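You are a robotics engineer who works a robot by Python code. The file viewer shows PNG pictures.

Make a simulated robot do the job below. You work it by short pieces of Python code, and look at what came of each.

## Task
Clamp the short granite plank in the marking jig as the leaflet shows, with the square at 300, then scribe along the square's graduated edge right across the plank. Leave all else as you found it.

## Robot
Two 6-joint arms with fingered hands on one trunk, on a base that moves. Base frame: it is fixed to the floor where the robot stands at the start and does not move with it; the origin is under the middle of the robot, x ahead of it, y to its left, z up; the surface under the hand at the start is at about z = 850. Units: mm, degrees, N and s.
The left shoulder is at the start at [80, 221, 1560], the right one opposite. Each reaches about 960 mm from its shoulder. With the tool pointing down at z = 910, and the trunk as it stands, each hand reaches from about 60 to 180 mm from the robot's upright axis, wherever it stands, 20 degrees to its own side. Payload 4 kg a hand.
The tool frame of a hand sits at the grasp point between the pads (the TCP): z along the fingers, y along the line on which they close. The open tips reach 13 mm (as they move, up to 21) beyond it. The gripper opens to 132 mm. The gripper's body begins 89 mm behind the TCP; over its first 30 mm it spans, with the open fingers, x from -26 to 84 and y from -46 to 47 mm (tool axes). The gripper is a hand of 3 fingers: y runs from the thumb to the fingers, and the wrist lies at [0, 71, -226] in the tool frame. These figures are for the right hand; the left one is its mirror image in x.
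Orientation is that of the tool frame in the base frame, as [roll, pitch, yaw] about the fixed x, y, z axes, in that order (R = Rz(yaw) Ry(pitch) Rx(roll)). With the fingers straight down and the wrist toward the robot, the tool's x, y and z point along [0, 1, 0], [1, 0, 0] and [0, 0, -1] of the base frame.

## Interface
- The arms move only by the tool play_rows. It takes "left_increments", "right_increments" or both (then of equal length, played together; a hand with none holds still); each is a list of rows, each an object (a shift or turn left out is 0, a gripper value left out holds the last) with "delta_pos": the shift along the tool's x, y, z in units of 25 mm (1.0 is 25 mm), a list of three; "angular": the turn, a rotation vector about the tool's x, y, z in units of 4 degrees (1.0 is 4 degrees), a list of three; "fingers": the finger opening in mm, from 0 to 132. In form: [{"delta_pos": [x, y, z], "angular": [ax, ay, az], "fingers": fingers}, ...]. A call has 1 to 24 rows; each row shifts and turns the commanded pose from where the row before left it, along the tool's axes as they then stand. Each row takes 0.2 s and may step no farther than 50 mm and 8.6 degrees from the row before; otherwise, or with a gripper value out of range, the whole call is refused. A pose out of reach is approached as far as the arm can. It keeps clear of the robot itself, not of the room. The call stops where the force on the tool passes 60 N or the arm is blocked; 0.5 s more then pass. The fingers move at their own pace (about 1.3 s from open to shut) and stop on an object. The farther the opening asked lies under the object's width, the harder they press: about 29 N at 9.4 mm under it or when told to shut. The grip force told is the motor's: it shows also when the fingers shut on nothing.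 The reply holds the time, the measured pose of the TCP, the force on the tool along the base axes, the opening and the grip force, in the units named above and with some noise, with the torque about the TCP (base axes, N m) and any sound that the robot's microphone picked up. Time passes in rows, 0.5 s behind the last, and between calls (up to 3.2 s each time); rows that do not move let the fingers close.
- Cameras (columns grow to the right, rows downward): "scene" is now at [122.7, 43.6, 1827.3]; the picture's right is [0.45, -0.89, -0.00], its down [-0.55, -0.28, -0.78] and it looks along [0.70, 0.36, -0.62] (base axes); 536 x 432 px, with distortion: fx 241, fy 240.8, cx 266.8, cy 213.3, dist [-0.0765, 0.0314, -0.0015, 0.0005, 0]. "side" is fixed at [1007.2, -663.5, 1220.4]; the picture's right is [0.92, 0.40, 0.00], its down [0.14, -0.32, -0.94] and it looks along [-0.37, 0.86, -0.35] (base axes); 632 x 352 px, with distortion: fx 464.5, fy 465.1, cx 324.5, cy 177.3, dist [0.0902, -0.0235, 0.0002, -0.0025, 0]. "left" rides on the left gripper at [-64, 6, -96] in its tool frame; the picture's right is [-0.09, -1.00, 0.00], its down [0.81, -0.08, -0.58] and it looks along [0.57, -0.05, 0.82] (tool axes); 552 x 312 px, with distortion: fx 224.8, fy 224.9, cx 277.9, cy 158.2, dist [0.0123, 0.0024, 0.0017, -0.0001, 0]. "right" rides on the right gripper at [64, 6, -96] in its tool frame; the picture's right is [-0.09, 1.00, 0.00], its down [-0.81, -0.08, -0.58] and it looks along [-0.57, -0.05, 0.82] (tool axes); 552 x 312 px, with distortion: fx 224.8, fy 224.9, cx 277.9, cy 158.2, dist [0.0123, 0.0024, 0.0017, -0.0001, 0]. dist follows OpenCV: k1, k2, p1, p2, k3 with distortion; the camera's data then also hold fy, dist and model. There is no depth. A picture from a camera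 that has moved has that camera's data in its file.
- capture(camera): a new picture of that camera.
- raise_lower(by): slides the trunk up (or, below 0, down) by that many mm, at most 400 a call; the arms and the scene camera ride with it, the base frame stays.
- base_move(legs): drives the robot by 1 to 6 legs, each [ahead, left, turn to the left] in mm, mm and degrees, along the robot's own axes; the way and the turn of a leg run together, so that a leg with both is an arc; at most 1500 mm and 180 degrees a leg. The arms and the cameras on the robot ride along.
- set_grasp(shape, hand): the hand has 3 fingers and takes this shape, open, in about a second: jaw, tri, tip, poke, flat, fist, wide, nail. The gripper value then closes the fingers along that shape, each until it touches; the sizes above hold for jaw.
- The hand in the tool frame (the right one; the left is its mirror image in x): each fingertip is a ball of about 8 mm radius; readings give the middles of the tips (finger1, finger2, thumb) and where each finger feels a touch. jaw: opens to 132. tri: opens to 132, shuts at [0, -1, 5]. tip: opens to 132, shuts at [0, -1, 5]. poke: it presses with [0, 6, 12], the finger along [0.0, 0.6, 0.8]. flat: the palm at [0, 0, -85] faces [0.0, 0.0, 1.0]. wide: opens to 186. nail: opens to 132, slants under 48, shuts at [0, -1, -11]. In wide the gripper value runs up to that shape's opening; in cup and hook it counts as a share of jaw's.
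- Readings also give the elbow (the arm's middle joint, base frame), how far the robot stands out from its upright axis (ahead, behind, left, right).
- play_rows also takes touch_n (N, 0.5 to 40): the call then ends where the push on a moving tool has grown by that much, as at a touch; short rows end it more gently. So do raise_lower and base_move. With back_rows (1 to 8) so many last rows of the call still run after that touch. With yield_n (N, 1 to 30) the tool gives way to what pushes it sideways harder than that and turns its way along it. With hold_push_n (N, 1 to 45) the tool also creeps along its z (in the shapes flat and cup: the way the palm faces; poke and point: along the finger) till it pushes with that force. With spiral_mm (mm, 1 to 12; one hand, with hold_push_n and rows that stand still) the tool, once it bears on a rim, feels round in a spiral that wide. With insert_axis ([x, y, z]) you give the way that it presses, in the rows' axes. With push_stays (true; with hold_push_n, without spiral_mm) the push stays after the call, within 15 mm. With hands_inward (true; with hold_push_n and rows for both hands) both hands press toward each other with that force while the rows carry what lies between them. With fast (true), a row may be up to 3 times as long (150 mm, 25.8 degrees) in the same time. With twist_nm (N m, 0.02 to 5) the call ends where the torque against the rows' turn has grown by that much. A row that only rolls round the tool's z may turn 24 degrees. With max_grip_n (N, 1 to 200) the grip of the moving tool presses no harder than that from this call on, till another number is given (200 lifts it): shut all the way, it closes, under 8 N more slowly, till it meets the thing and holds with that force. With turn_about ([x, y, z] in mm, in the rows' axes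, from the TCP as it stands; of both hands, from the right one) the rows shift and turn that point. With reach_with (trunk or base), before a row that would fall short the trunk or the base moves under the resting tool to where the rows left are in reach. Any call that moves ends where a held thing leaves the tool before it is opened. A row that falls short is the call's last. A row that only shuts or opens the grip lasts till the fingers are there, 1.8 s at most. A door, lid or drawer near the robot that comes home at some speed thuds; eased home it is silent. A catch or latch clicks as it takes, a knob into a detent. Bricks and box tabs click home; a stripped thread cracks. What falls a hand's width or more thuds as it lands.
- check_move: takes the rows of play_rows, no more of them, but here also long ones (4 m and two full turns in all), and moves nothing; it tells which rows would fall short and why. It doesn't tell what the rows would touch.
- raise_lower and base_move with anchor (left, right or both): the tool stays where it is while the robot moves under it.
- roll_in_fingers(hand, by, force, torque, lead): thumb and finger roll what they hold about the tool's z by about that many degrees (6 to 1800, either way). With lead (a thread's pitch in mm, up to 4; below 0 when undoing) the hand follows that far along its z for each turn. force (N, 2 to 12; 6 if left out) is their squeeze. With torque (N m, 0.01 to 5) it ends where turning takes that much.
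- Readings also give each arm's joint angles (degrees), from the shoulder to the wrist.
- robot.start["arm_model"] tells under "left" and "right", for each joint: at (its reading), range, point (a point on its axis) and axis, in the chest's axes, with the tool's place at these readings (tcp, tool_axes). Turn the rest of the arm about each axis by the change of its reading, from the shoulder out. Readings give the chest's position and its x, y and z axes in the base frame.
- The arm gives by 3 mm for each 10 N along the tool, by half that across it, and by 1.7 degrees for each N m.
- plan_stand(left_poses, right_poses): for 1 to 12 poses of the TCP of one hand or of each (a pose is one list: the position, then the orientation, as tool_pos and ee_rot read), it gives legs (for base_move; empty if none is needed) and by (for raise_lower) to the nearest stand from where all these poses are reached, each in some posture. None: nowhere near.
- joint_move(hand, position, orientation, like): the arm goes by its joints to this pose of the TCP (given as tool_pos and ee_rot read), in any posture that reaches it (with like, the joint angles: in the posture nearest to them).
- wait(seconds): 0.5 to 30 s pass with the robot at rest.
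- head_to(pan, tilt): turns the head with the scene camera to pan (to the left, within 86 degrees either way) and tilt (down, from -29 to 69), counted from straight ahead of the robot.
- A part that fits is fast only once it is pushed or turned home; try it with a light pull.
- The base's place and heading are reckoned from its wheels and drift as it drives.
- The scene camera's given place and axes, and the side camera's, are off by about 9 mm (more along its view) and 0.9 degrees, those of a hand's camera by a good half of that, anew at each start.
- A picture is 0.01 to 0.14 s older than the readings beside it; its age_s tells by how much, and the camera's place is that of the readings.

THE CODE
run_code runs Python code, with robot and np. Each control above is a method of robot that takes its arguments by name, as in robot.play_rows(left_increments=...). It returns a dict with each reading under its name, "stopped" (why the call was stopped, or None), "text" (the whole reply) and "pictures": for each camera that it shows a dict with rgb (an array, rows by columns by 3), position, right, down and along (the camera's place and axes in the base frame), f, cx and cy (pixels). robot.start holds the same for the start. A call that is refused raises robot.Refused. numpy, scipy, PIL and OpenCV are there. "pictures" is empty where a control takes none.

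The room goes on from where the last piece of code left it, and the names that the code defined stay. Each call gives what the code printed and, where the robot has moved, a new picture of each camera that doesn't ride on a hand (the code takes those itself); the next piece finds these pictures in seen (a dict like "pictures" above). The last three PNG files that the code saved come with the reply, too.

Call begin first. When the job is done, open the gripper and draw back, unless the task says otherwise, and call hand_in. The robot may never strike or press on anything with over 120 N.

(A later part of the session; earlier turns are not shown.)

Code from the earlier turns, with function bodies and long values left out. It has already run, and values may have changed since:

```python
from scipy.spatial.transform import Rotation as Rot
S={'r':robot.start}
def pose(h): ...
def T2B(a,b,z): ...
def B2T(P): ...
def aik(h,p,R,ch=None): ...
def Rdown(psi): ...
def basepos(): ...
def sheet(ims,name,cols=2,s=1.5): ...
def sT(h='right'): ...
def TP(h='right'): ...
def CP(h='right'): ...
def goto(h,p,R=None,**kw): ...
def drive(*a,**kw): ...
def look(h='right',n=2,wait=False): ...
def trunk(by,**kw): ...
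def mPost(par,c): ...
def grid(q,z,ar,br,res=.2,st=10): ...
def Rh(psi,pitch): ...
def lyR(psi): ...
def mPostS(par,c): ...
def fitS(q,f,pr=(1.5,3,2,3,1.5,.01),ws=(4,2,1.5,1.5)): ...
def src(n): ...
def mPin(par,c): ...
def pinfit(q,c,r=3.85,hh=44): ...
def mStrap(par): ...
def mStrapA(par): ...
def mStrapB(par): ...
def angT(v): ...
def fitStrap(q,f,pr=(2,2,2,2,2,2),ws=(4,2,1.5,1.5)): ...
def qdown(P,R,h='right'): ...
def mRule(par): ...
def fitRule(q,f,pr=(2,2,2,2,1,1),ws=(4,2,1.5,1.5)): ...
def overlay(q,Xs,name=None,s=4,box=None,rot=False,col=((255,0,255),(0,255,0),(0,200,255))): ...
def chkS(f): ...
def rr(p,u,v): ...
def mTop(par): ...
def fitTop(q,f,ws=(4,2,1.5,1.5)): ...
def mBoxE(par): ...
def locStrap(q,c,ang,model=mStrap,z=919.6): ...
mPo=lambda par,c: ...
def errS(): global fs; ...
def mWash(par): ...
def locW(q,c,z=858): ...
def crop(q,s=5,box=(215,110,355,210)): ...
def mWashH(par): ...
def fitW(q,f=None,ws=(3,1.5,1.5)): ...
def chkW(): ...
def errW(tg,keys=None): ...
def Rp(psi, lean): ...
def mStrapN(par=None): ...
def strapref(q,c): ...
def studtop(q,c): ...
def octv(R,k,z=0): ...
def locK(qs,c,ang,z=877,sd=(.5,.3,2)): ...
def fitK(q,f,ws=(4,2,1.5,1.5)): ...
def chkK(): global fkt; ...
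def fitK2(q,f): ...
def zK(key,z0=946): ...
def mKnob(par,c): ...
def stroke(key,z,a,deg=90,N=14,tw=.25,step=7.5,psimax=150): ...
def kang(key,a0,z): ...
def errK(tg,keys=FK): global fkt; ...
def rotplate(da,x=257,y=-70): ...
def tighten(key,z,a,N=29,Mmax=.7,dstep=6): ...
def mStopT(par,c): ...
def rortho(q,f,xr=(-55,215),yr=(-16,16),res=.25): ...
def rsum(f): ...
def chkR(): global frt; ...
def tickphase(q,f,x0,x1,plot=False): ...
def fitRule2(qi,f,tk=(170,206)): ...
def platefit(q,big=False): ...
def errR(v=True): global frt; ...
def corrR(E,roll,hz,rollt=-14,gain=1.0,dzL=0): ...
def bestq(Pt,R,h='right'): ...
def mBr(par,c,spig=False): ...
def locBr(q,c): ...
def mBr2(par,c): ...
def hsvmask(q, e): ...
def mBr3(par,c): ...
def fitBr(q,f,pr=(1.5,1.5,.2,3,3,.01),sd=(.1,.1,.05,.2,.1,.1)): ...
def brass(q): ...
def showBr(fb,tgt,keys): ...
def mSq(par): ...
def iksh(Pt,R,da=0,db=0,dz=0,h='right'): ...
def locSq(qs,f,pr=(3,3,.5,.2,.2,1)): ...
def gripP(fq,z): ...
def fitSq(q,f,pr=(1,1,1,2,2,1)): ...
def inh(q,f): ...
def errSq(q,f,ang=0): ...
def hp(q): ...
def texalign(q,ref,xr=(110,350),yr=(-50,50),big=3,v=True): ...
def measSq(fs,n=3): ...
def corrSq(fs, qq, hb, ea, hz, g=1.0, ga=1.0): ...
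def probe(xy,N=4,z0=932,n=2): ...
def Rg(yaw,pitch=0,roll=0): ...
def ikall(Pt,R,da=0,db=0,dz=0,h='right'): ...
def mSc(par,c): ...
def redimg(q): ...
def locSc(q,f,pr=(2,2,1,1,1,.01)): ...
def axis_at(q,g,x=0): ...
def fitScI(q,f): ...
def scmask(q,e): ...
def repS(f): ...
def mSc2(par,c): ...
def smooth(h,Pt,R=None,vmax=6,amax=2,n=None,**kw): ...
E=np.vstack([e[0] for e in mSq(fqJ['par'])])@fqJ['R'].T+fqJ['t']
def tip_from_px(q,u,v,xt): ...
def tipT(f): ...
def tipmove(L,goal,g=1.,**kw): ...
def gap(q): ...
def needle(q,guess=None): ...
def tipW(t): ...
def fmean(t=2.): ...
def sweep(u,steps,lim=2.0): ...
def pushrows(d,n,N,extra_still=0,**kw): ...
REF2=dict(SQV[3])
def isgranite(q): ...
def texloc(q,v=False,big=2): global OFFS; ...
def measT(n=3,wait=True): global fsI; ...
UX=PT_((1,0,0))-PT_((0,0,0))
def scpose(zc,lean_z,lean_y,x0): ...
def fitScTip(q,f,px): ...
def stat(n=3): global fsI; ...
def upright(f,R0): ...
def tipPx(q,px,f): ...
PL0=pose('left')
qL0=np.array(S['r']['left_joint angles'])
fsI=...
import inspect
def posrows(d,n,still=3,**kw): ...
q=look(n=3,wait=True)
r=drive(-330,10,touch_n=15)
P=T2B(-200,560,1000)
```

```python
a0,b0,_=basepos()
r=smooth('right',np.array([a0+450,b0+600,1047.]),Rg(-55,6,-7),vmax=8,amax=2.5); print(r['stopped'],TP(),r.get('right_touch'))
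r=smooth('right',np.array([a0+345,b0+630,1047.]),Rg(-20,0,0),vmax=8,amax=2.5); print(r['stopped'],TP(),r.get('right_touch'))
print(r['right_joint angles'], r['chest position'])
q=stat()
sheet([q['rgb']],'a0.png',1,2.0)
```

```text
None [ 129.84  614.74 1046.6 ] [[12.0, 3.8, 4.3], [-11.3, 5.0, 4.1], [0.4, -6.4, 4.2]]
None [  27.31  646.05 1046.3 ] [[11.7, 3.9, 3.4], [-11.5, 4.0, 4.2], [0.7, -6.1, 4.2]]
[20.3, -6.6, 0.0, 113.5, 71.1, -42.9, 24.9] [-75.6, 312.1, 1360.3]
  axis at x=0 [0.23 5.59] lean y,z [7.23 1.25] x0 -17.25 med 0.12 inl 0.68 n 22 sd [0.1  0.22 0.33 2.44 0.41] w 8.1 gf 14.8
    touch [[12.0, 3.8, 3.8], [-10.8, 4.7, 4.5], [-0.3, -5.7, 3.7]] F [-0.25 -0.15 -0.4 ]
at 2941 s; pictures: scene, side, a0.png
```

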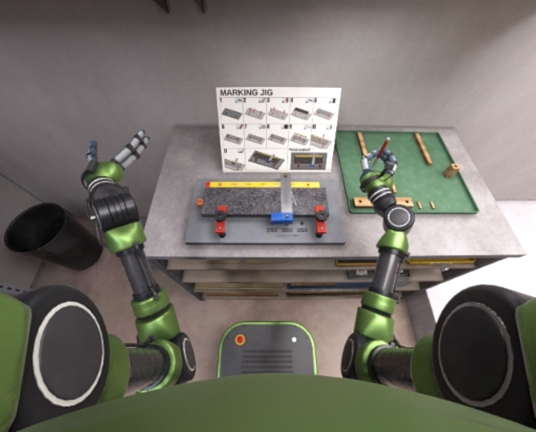

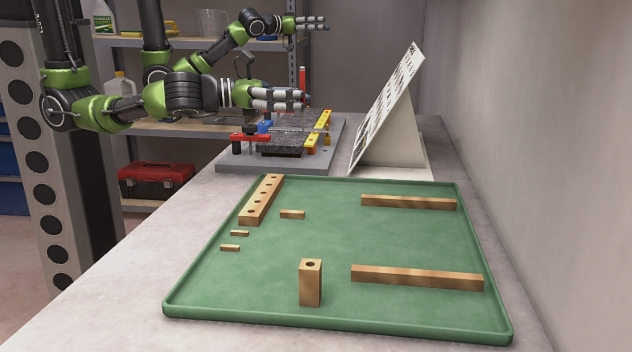

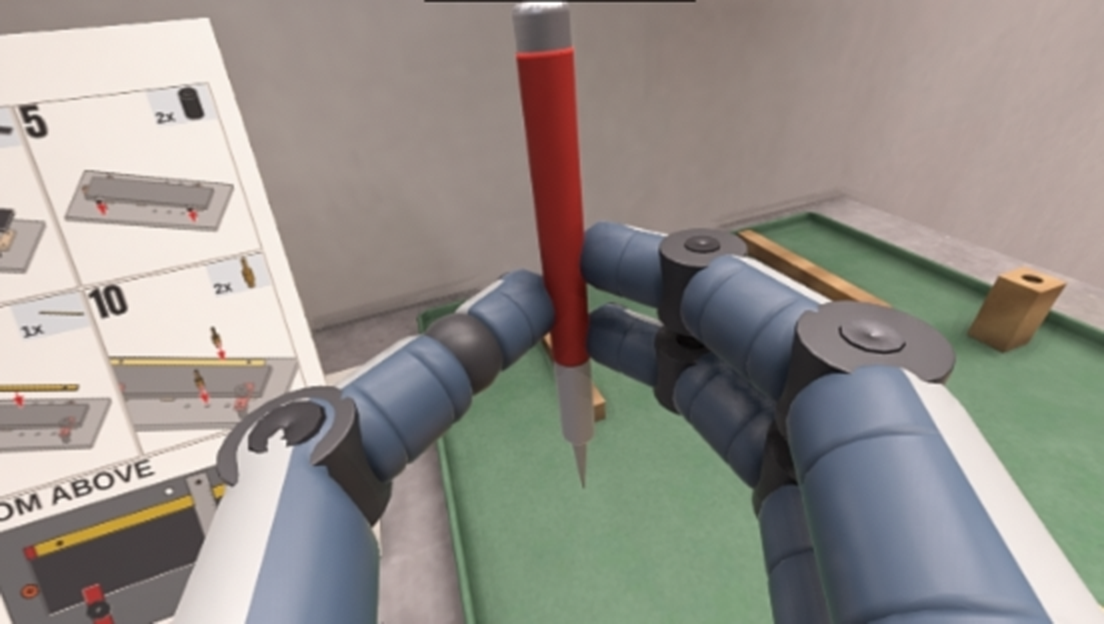

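```python
print(fsI['R'],fsI['t'])
def resetfs(ly=0.,lz=-1.5):
    global fsI
    ax=np.array([1,np.radians(ly),np.radians(lz)]); ax/=np.linalg.norm(ax)
    a_=fsI['R'][:,2]; v=np.cross(a_,ax); Rn=Rot.from_rotvec(v/np.linalg.norm(v)*np.arcsin(np.linalg.norm(v))).as_matrix()@fsI['R']
    f=dict(fsI); f['R']=Rn; f['t']=np.array([-17.,-0.8,5.0]); return f
f=resetfs()
for i in range(3): f=fitScI(q,f); repS(f)
fsI=f
r=trunk(80,anchor='right'); print(r['stopped'],TP(),r['chest position'])
r=drive(62,23,touch_n=15); print(r['stopped'], basepos(), TP(), r.get('right_touch'))
q=stat()
```

```text
[[-0.13  0.    0.99]
 [ 0.98 -0.17  0.13]
 [ 0.17  0.98  0.02]] [-17.25  -1.95   5.21]
  axis at x=0 [-1.06  4.4 ] lean y,z [ 0.65 -1.37] x0 -16.76 med 0.11 inl 0.94 n 52 sd [0.08 0.18 0.14 0.52 0.11] w 8.1 gf 14.8
  axis at x=0 [-1.07  4.44] lean y,z [ 0.65 -1.42] x0 -16.75 med 0.12 inl 0.92 n 52 sd [0.08 0.18 0.14 0.52 0.11] w 8.1 gf 14.8
  axis at x=0 [-1.06  4.42] lean y,z [ 0.65 -1.47] x0 -16.74 med 0.12 inl 0.92 n 52 sd [0.08 0.18 0.14 0.52 0.11] w 8.1 gf 14.8
trunk 1437.3 None ['right_touch: [[11.5, 3.8, 3.6], [-11.0, 3.9, 4.2], [-0.2, -5.8, 4.1]]']
None [  27.33  646.46 1046.3 ] [-74.8, 311.0, 1437.3]
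base [65.8 19.8 -0.7] None []
None (np.float64(65.83951325025899), np.float64(19.816621684055328), np.float64(-0.6999999999999993)) [ 425.21  642.91 1045.9 ] [[12.5, 4.0, 3.2], [-11.6, 3.7, 3.8], [-0.4, -5.9, 4.5]]
  axis at x=0 [-0.99  4.39] lean y,z [ 0.48 -1.39] x0 -16.78 med 0.11 inl 0.96 n 53 sd [0.06 0.18 0.14 0.51 0.09] w 8.1 gf 15.3
    touch [[12.0, 3.7, 3.0], [-11.2, 3.6, 4.0], [0.1, -5.9, 3.5]] F [ 0.01  0.12 -0.96]
at 2952 s; pictures: scene, side
```

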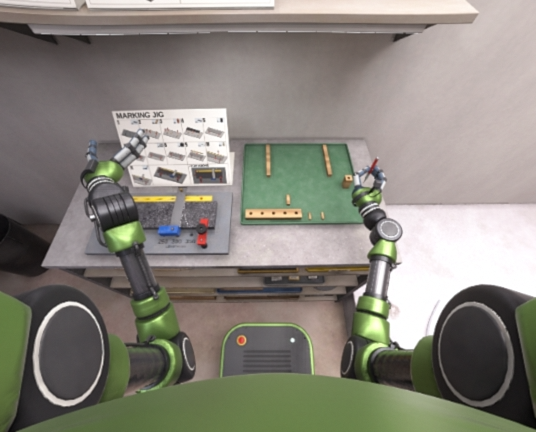

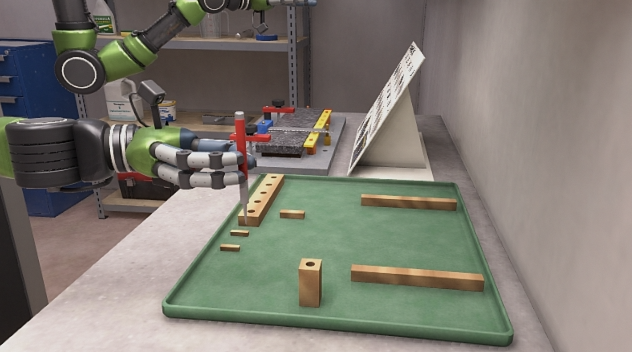

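```python
P=T2B(-200,560,1000); R=Rdown(-108)
r=goto('left',P,R,q=qdown(P,R,'left'),zmin=975); print(r['stopped'],B2T(pose('left')[0]))
```

```text
None [-198.09  557.94  998.4 ]
at 2955 s; pictures: scene, side
```

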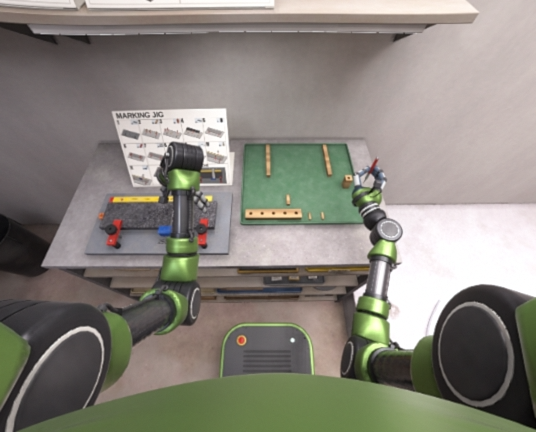

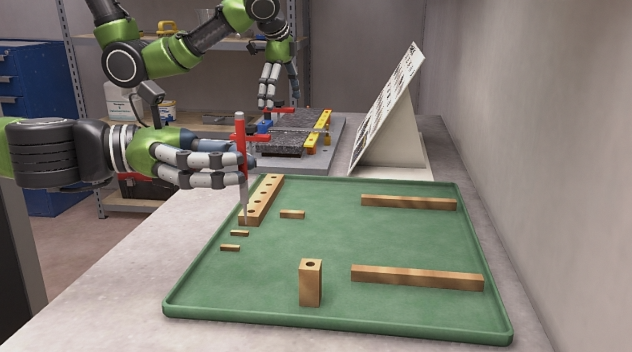

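```python
q=look('left',n=6,wait=True); q['noHM']=True
qq=texalign(q,REF2,xr=(305,400),yr=(-52,52),big=14)
g=grid(qq,908,(-280,-190),(485,625),res=.14)
sheet([g],'a0.png',1,1.0); sheet([q['rgb']],'a1.png',1,2.4)
```

```text
tex [ -4.78 -12.34   0.19   0.02  -0.     0.02] n 4175 ncc 0.74
at 2956 s; pictures: scene, side, a0.png, a1.png
```

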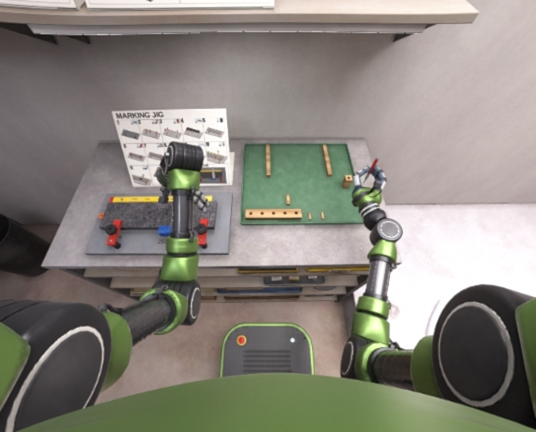

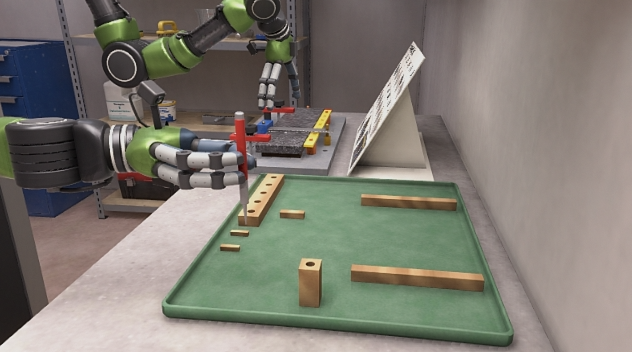

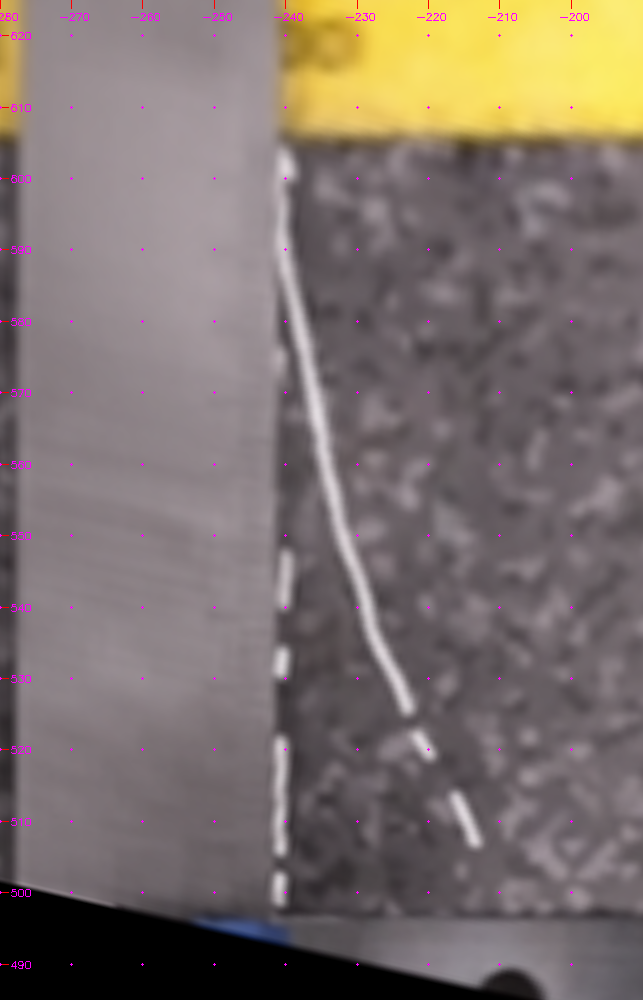

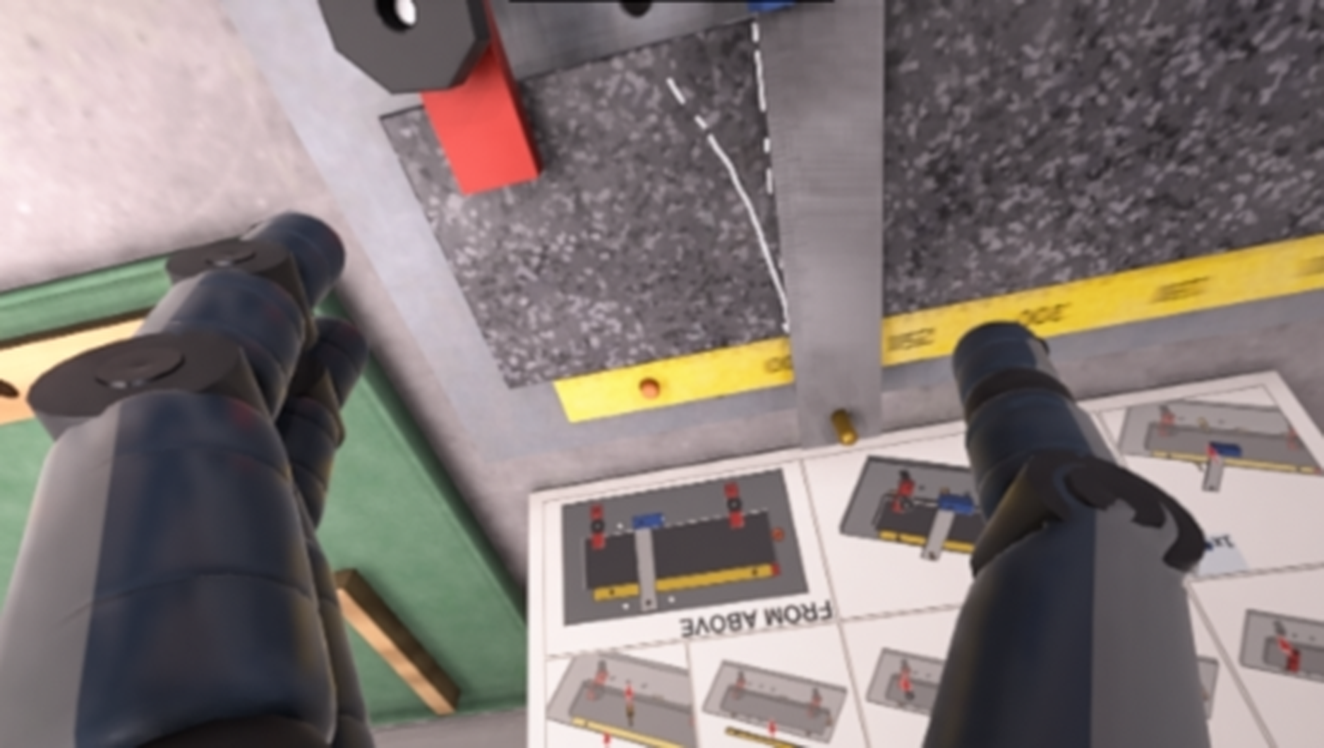

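```python
r=smooth('left',np.array([-120,560,972.]),vmax=10); print(r['stopped'])
q=look('left',n=8,wait=True); q['noHM']=True
qq=texalign(q,REF2,xr=(305,400),yr=(-52,52),big=14); qI1=qq
g=grid(qq,908,(-270,-200),(485,625),res=.14)
sheet([g],'a0.png',1,1.0); sheet([q['rgb']],'a1.png',1,2.4); print(B2T(qq['position']))
```

```text
None
  tex [ -5.15 -12.13  -0.01  -0.01   0.04   0.  ] n 3754 ncc 0.81
[-140.29  492.54 1073.43]
at 2959 s; pictures: scene, side, a0.png, a1.png
```

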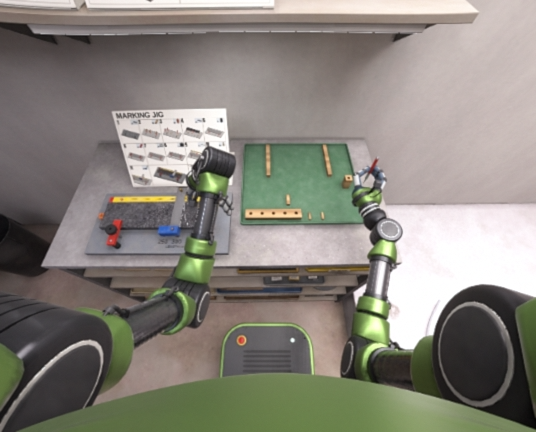

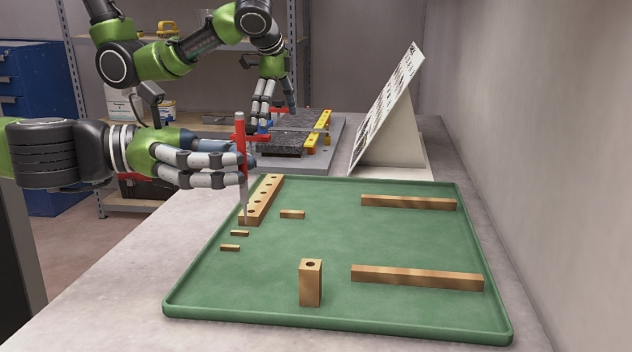

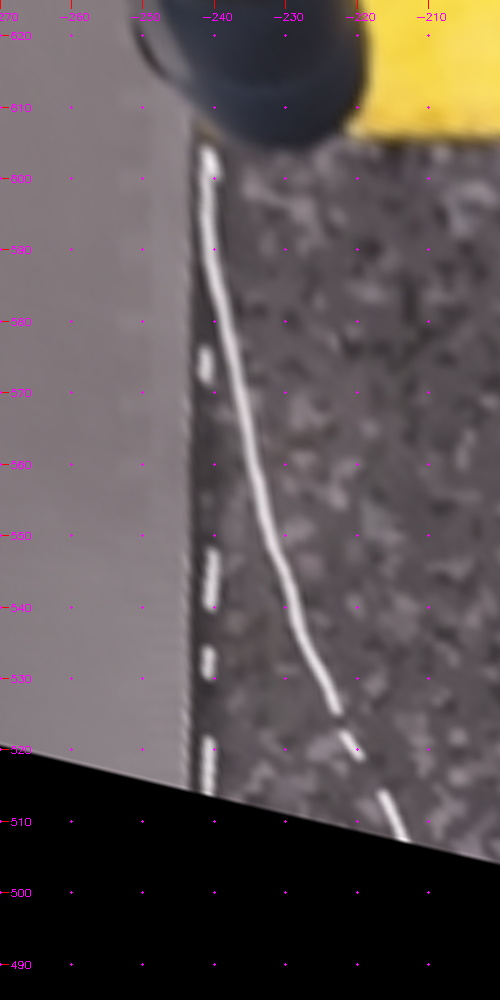

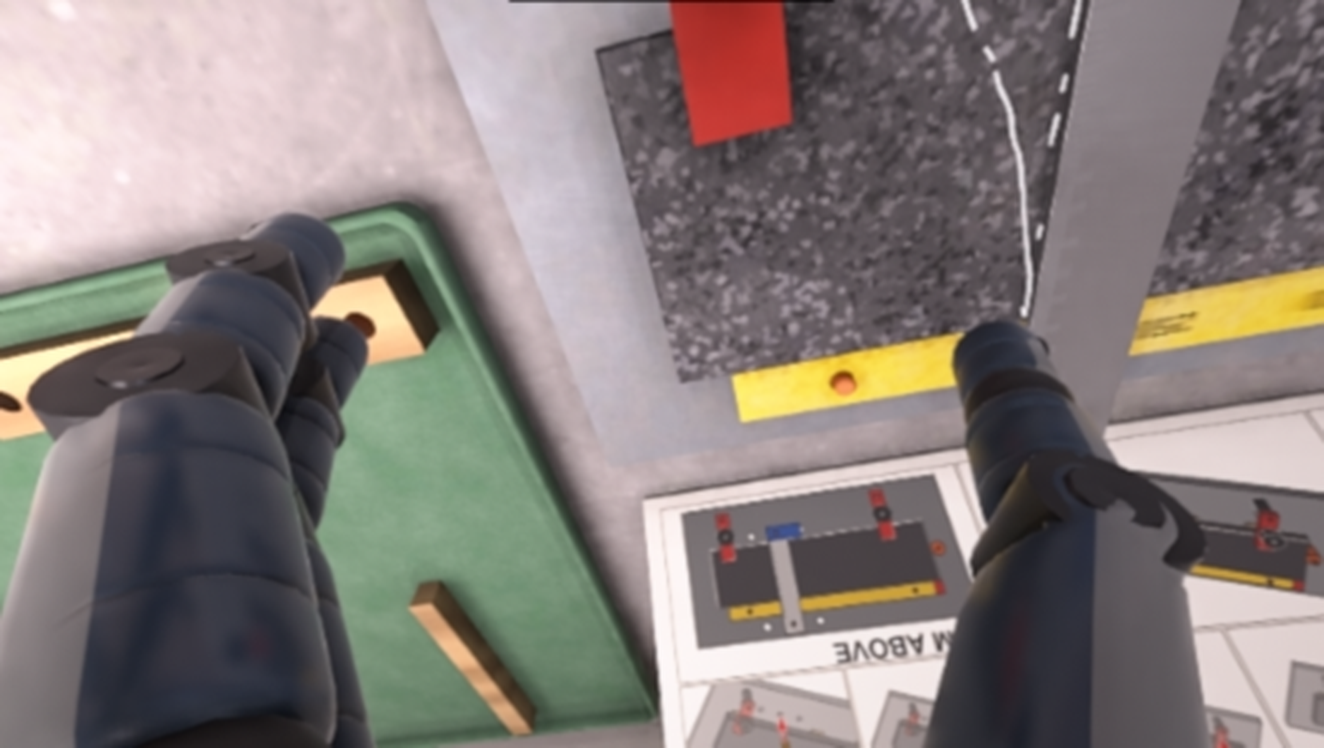

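```python
import linecache
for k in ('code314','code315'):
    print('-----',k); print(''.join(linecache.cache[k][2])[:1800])
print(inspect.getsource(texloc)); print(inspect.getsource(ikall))
r=smooth('left',np.array([-200,560,1010.]),vmax=10)
r=goto('left',PL0[0],PL0[1],q=qL0,zmin=975); print(r['stopped'],r['left_joint angles'])
a0,b0,_=basepos()
for RS_ in (Rg(-90,13,-8),Rg(-90,13,8),Rg(-90,13,-15)):
    print([[o for o in ikall((-232,b,z),RS_,-742-a0,0-b0,-80) if o[0][5]<0] for b,z in ((570,1040),(505,981),(635,981))])
print([o for o in ikall((-170,555,1020),Rg(-90,40,0),-742-a0,0-b0,-80) if o[0][5]<0])
```

```text
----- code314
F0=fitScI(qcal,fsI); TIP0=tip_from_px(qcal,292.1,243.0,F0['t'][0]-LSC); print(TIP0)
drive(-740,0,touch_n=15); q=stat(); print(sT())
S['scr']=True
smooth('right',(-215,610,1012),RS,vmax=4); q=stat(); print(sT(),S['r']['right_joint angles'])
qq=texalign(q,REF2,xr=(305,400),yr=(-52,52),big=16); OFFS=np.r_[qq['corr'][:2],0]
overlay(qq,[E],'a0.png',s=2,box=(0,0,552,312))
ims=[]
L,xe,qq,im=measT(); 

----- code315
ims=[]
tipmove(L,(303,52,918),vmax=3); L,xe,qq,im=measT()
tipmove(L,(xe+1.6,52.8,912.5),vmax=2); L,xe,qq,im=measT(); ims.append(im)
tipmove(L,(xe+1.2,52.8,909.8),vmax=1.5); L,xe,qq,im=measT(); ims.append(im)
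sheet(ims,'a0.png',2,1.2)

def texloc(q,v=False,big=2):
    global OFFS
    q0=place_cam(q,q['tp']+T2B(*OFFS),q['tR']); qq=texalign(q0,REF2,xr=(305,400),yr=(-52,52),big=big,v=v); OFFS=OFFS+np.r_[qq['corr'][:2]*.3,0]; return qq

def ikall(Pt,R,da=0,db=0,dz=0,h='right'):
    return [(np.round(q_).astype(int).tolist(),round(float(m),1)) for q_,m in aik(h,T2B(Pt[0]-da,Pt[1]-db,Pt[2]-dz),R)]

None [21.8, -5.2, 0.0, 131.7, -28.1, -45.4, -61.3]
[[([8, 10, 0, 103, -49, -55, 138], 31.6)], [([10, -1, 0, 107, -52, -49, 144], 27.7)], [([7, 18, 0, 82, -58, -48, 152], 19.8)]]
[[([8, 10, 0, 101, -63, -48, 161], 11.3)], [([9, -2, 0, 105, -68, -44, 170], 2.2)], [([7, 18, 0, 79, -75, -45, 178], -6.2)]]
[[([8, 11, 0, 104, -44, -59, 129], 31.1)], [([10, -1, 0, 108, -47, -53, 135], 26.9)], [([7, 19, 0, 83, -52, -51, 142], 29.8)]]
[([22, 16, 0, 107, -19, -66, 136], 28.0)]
at 2966 s; pictures: scene, side
```

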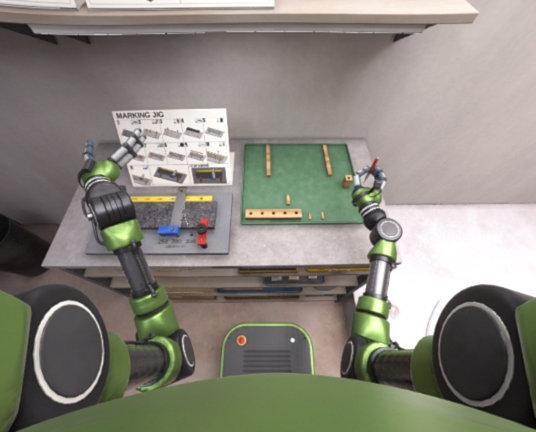

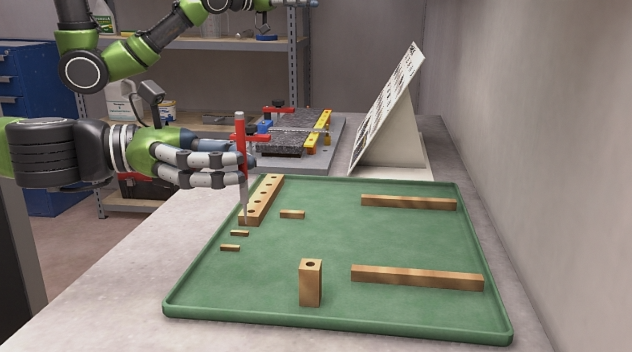

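```python
RS=Rg(-90,13,-8)
smooth('right',(450,610,1060),Rg(-30,5,-4),vmax=8,amax=2); q=stat()
trunk(-80,anchor='right')
drive(-150,10,touch_n=15); a0,b0,_=basepos()
smooth('right',(a0+445,b0+575,1055),Rg(-60,9,-6),vmax=5,amax=2); print(sT(),S['r']['right_joint angles'])
smooth('right',(a0+510,b0+575,1050),RS,vmax=5,amax=2); q=stat(); print(sT(),S['r']['right_joint angles'])
drive(-740,0,touch_n=15); q=stat(); print(sT(), S['r']['chest position'])
sheet([q['rgb']],'a0.png',1,2.0)
```

```text
axis at x=0 [-0.95  4.44] lean y,z [ 0.41 -1.51] x0 -16.80 med 0.12 inl 0.96 n 53 sd [0.07 0.19 0.14 0.51 0.09] w 8.1 gf 15.1
    touch [[11.3, 3.9, 3.8], [-10.3, 4.3, 3.7], [0.2, -6.2, 3.1]] F [ 0.08 -0.12 -0.18]
trunk 1358.8 None ['right_touch: [[11.4, 3.8, 4.0], [-11.1, 4.0, 4.1], [0.1, -6.5, 2.9]]']
base [-156.4    9.4    0. ] None []
right T[ 288.62  583.56 1054.4 ] psi -149.1 tilt [49.06 28.26] F[-0.12 -0.07 -0.2 ] M[ 0.   -0.02  0.01] w 8.0 gf 14.7 stop None ['right_touch: [[11.8, 3.4, 3.8], [-10.6, 4.1, 3.0], [-0.4, -5.5, 4.4]]'] [12.1, -5.0, 0.0, 121.0, -12.4, -37.1, 102.5]
  axis at x=0 [-0.94  5.11] lean y,z [0.66 0.55] x0 -17.08 med 0.12 inl 0.92 n 53 sd [0.07 0.17 0.13 0.57 0.1 ] w 7.6 gf 14.4
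    touch [[12.1, 4.2, 4.5], [-10.6, 3.6, 3.8], [-0.7, -5.9, 4.5]] F [ 0.13 -0.31 -0.28]
right T[ 354.79  584.4  1050.5 ] psi -177.9 tilt [55.76  0.23] F[ 0.13 -0.31 -0.28] M[-0.02 -0.02  0.03] w 7.6 gf 14.4 stop None ['right_touch: [[12.1, 4.2, 4.5], [-10.6, 3.6, 3.8], [-0.7, -5.9, 4.5]]'] [10.1, 10.4, 0.0, 105.7, -46.7, -55.9, 135.2]
base [-752.8   -5.7    0.6] None []
  axis at x=0 [-1.1   4.31] lean y,z [ 0.28 -1.91] x0 -16.73 med 0.10 inl 0.96 n 51 sd [0.07 0.18 0.14 0.52 0.09] w 7.9 gf 15.6
    touch [[11.1, 3.4, 3.6], [-12.1, 4.6, 3.8], [1.1, -5.4, 3.8]] F [ 0.4   0.06 -0.66]
right T[-244.53  576.18 1049.6 ] psi -177.7 tilt [55.76  0.43] F[ 0.4   0.06 -0.66] M[-0.   -0.01  0.  ] w 7.9 gf 15.6 stop None ['right_touch: [[11.1, 3.4, 3.6], [-12.1, 4.6, 3.8], [1.1, -5.4, 3.8]]'] [-214.5, 722.2, 1359.1]
at 2999 s; pictures: scene, side, a0.png
```

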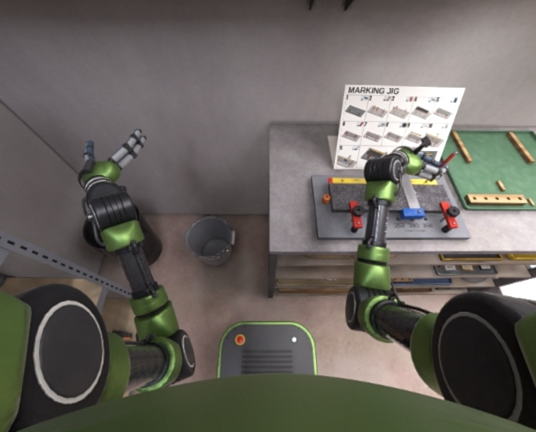

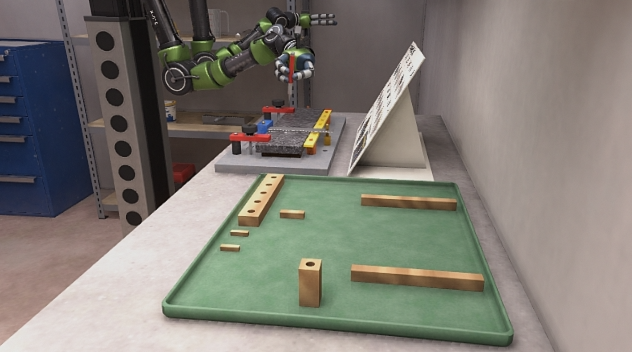

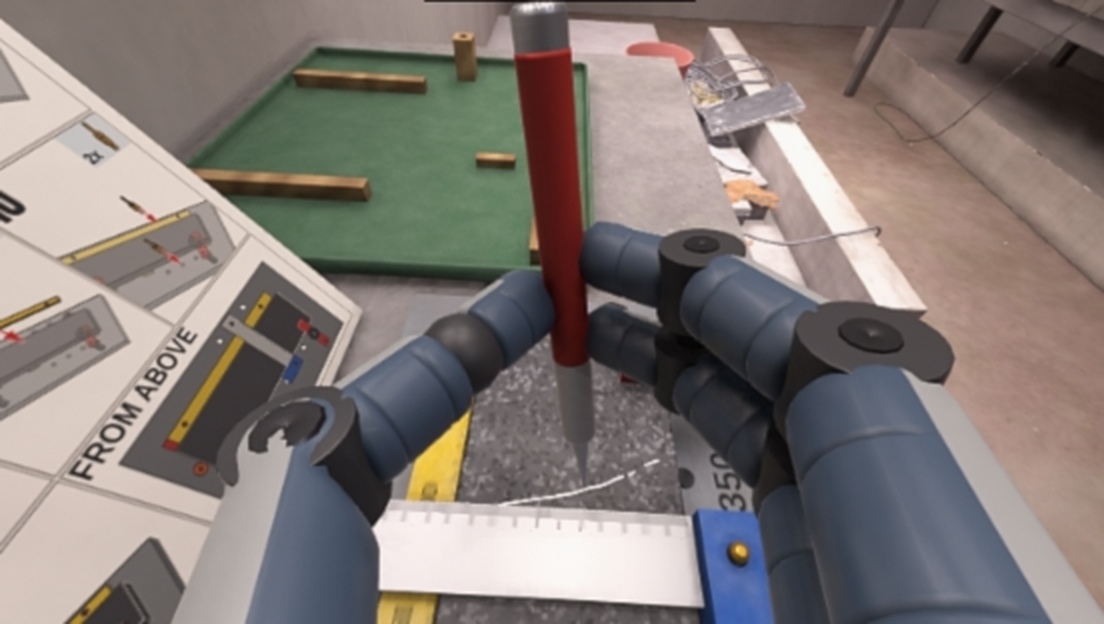

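```python
S['scr']=True
smooth('right',(-215,605,1012),RS,vmax=4); q=stat(); print(sT(),S['r']['right_joint angles'])
qq=texalign(q,REF2,xr=(305,400),yr=(-52,52),big=20); OFFS=np.r_[qq['corr'][:2],0]
overlay(qq,[E],'a0.png',s=2,box=(0,0,552,312))
L,xe,qq,im=measT(); sheet([im],'a1.png',1,1.0)
```

```text
axis at x=0 [-1.16  4.28] lean y,z [ 0.36 -1.85] x0 -16.74 med 0.11 inl 0.92 n 53 sd [0.07 0.18 0.15 0.52 0.09] w 7.9 gf 14.3
    touch [[11.3, 3.0, 4.5], [-11.3, 3.9, 3.8], [-0.6, -6.3, 4.0]] F [ 0.08  0.01 -0.73]
right T[-216.6   604.62 1012.5 ] psi -178.1 tilt [55.74 -0.07] F[ 0.08  0.01 -0.73] M[-0.01  0.   -0.05] w 7.9 gf 14.3 stop None ['right_touch: [[11.3, 3.0, 4.5], [-11.3, 3.9, 3.8], [-0.6, -6.3, 4.0]]'] [12.9, 14.0, 0.0, 94.3, -49.1, -49.1, 140.5]
  tex [  4.54 -15.84   0.08   0.02   0.03  -0.04] n 1681 ncc 0.75
tip [313.09  28.69 939.08] edge 298.84 (31) dy -0.95 x0 -16.73 leanz -1.9 ncc 0.87 F [-0.   -0.05 -0.74] TCP [-216.6   604.62 1012.6 ]
at 3005 s; pictures: scene, side, a0.png, a1.png
```

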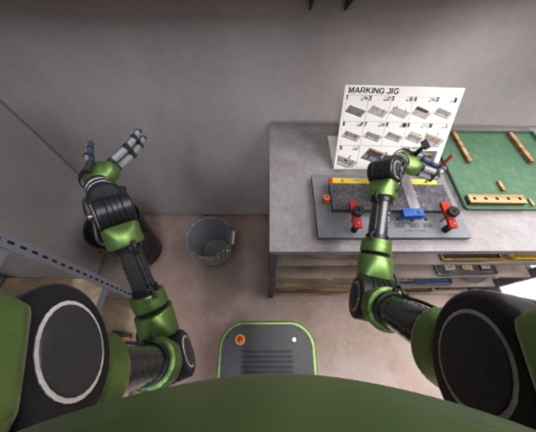

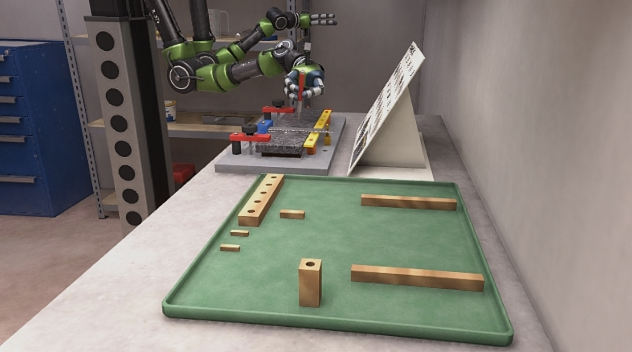

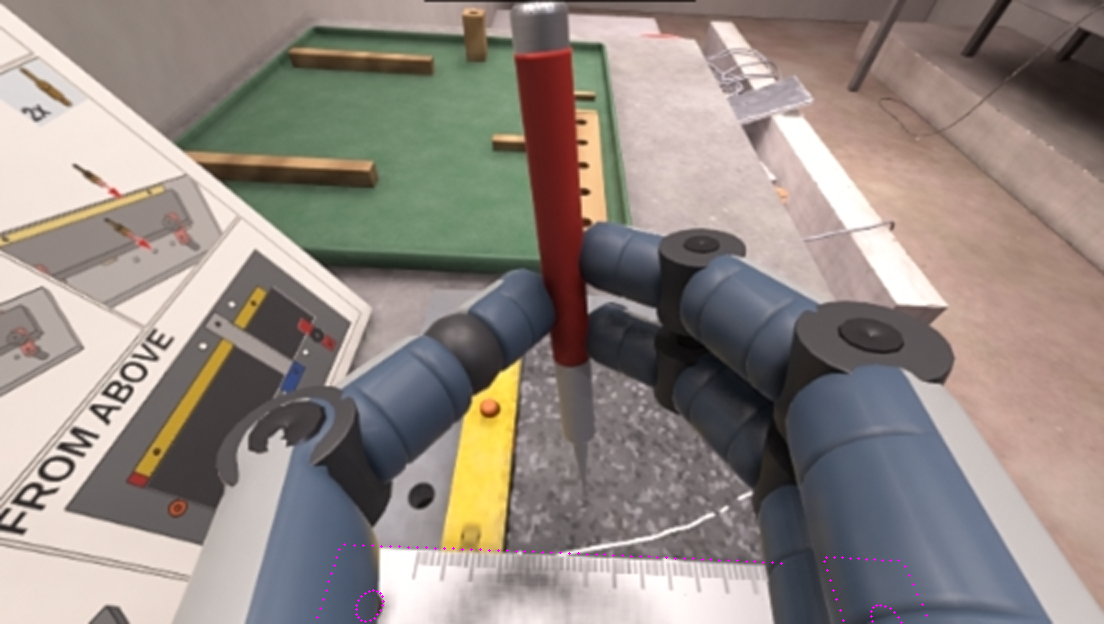

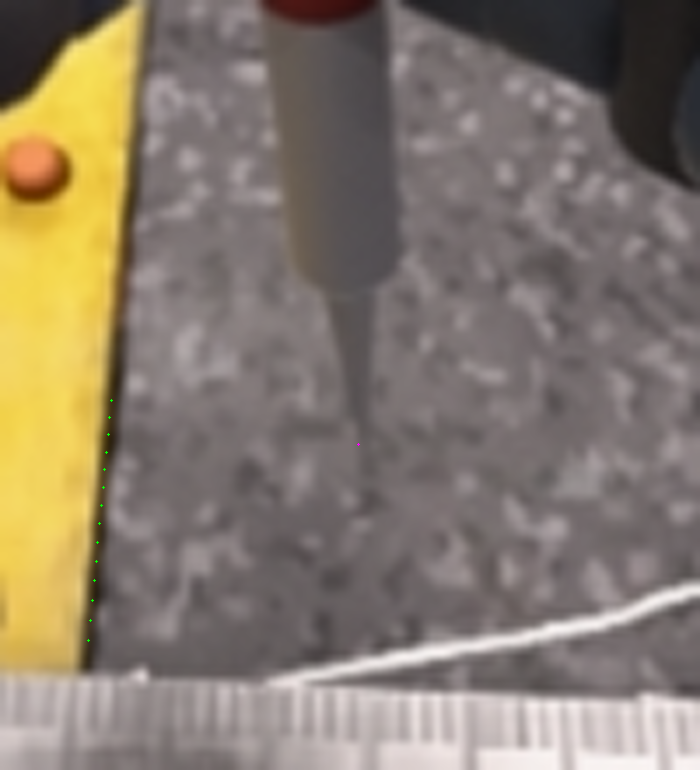

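```python
ims=[]
tipmove(L,(303,52,918),vmax=3); L,xe,qq,im=measT()
tipmove(L,(xe+1.8,52.8,912.8),vmax=2); L,xe,qq,im=measT(); ims.append(im)
tipmove(L,(xe+1.2,53.0,909.8),vmax=1.5); L,xe,qq,im=measT(); ims.append(im)
sheet(ims,'a0.png',2,1.0)
```

```text
tip [305.12  51.35 917.68] edge 299.01 (25) dy -0.62 x0 -16.68 leanz -2.1 ncc 0.84 F [ 0.46 -0.07 -0.74] TCP [-224.91  626.89  990.8 ]
tip [300.13  52.61 913.4 ] edge 298.99 (25) dy -0.81 x0 -16.71 leanz -1.9 ncc 0.84 F [-0.05  0.2  -0.44] TCP [-230.15  629.28  987.1 ]
tip [299.78  54.22 910.05] edge 298.91 (24) dy -0.34 x0 -16.36 leanz -1.4 ncc 0.80 F [0.94 0.62 3.59] TCP [-230.74  630.81  983.5 ]
at 3013 s; pictures: scene, side, a0.png
```

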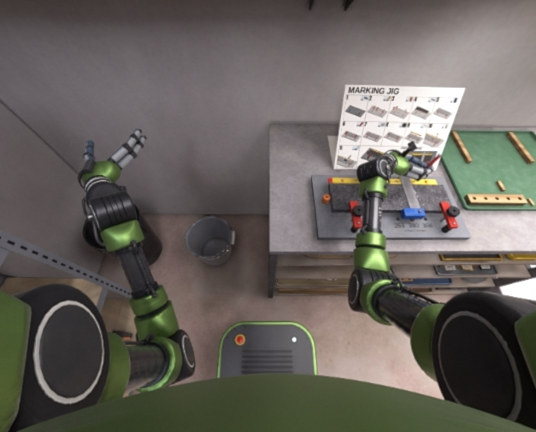

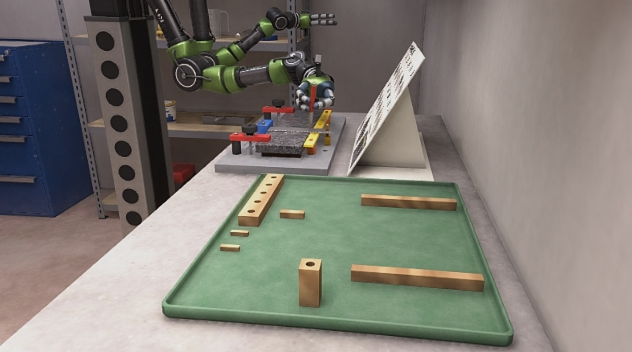

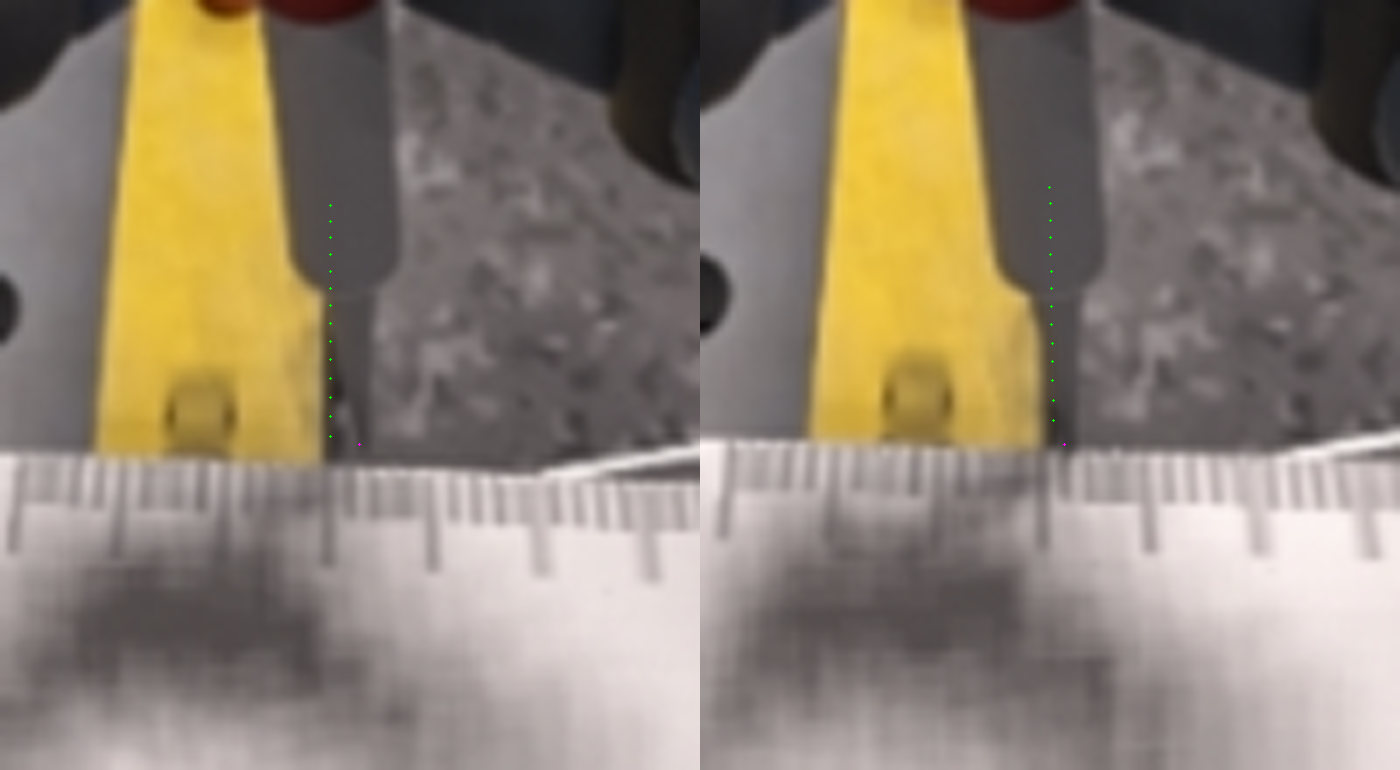

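```python
ims=[]
smooth('right',CP()+[0,0,2.5],vmax=1.); L,xe,qq,im=measT()
tipmove(L,(xe+2.8,52.6,912.0),vmax=1.); L,xe,qq,im=measT(); ims.append(im)
tipmove(L,(xe+2.3,52.6,909.6),vmax=1.); L,xe,qq,im=measT(); ims.append(im)
sheet(ims,'a0.png',2,1.0)
```

```text
tip [299.34  54.12 910.95] edge 299.07 (24) dy -0.64 x0 -16.75 leanz -1.8 ncc 0.78 F [ 0.23  0.06 -0.54] TCP [-230.05  629.98  984.1 ]
tip [301.62  52.97 913.11] edge 299.00 (25) dy -0.85 x0 -16.71 leanz -1.9 ncc 0.78 F [-0.41  0.04 -0.29] TCP [-227.02  627.52  986.4 ]
tip [302.14  52.22 910.43] edge 299.17 (25) dy -0.82 x0 -16.74 leanz -1.7 ncc 0.81 F [-0.21 -0.4  -0.49] TCP [-226.86  627.37  983.5 ]
at 3019 s; pictures: scene, side, a0.png
```

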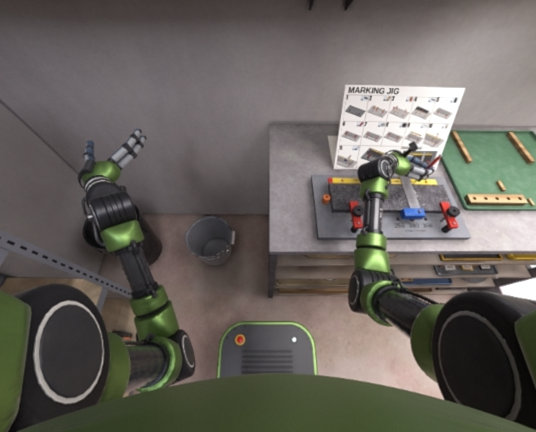

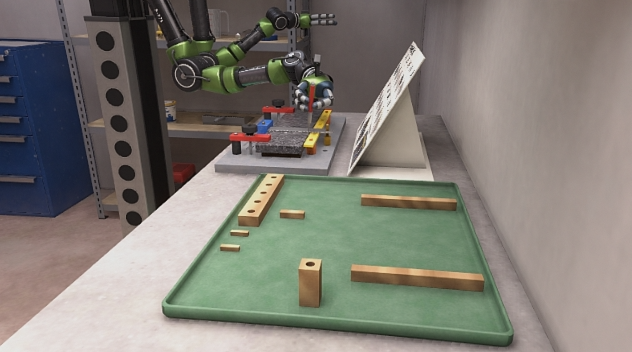

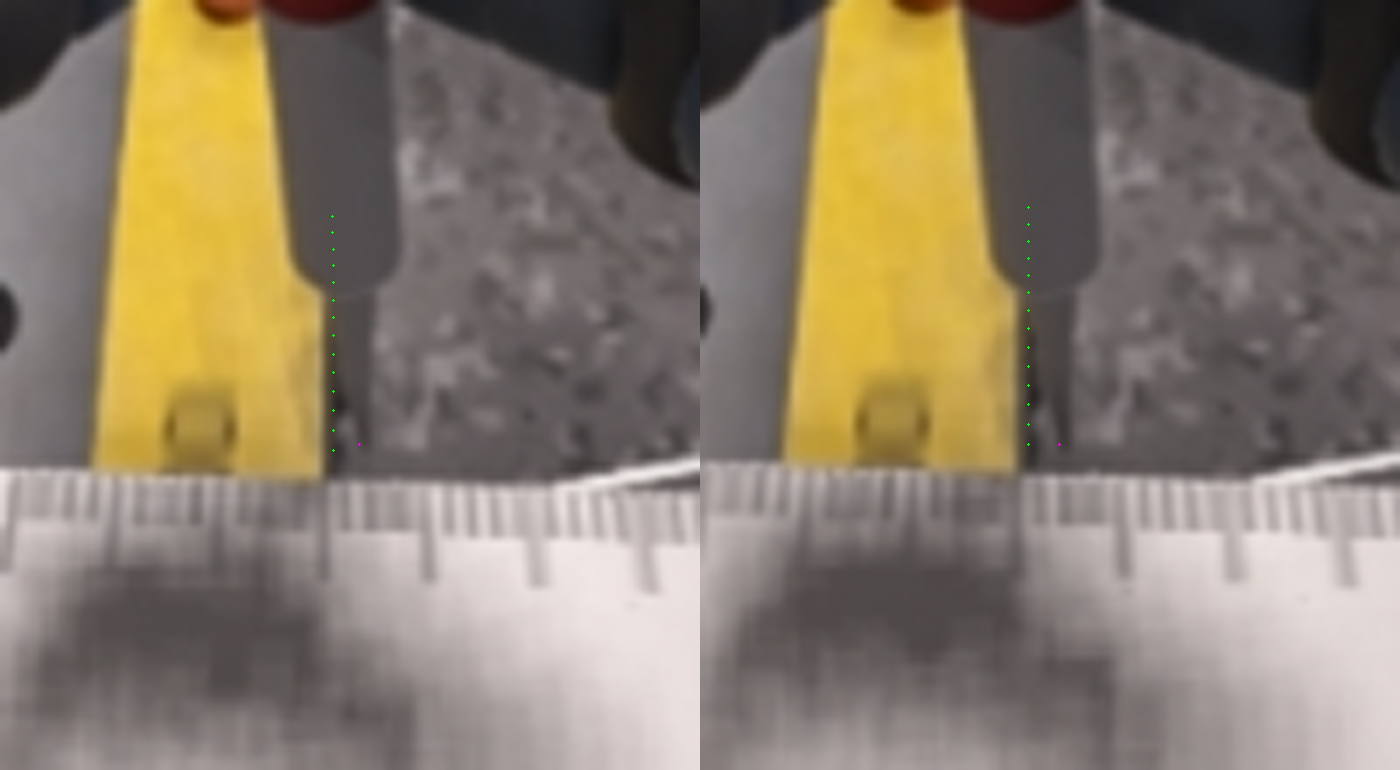

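```python
ims=[]
tipmove(L,(xe+2.3,52.8,909.0),vmax=1.); L,xe,qq,im=measT(); ims.append(im)
if S['r']['right_mean force'][2]<0.5:
    tipmove(L,(xe+0.3,53.0,909.0),vmax=1.); L,xe,qq,im=measT(); ims.append(im)
sheet(ims,'a0.png',2,1.0)
```

```text
tip [300.79  52.74 909.76] edge 299.08 (25) dy -0.90 x0 -16.73 leanz -1.8 ncc 0.78 F [ 0.01 -0.18 -0.38] TCP [-228.36  628.65  982.9 ]
tip [300.02  52.92 906.79] edge 299.08 (25) dy -0.82 x0 -16.55 leanz -2.1 ncc 0.78 F [ 0.53 -0.02  1.71] TCP [-230.66  628.28  980.5 ]
at 3022 s; pictures: scene, side, a0.png
```

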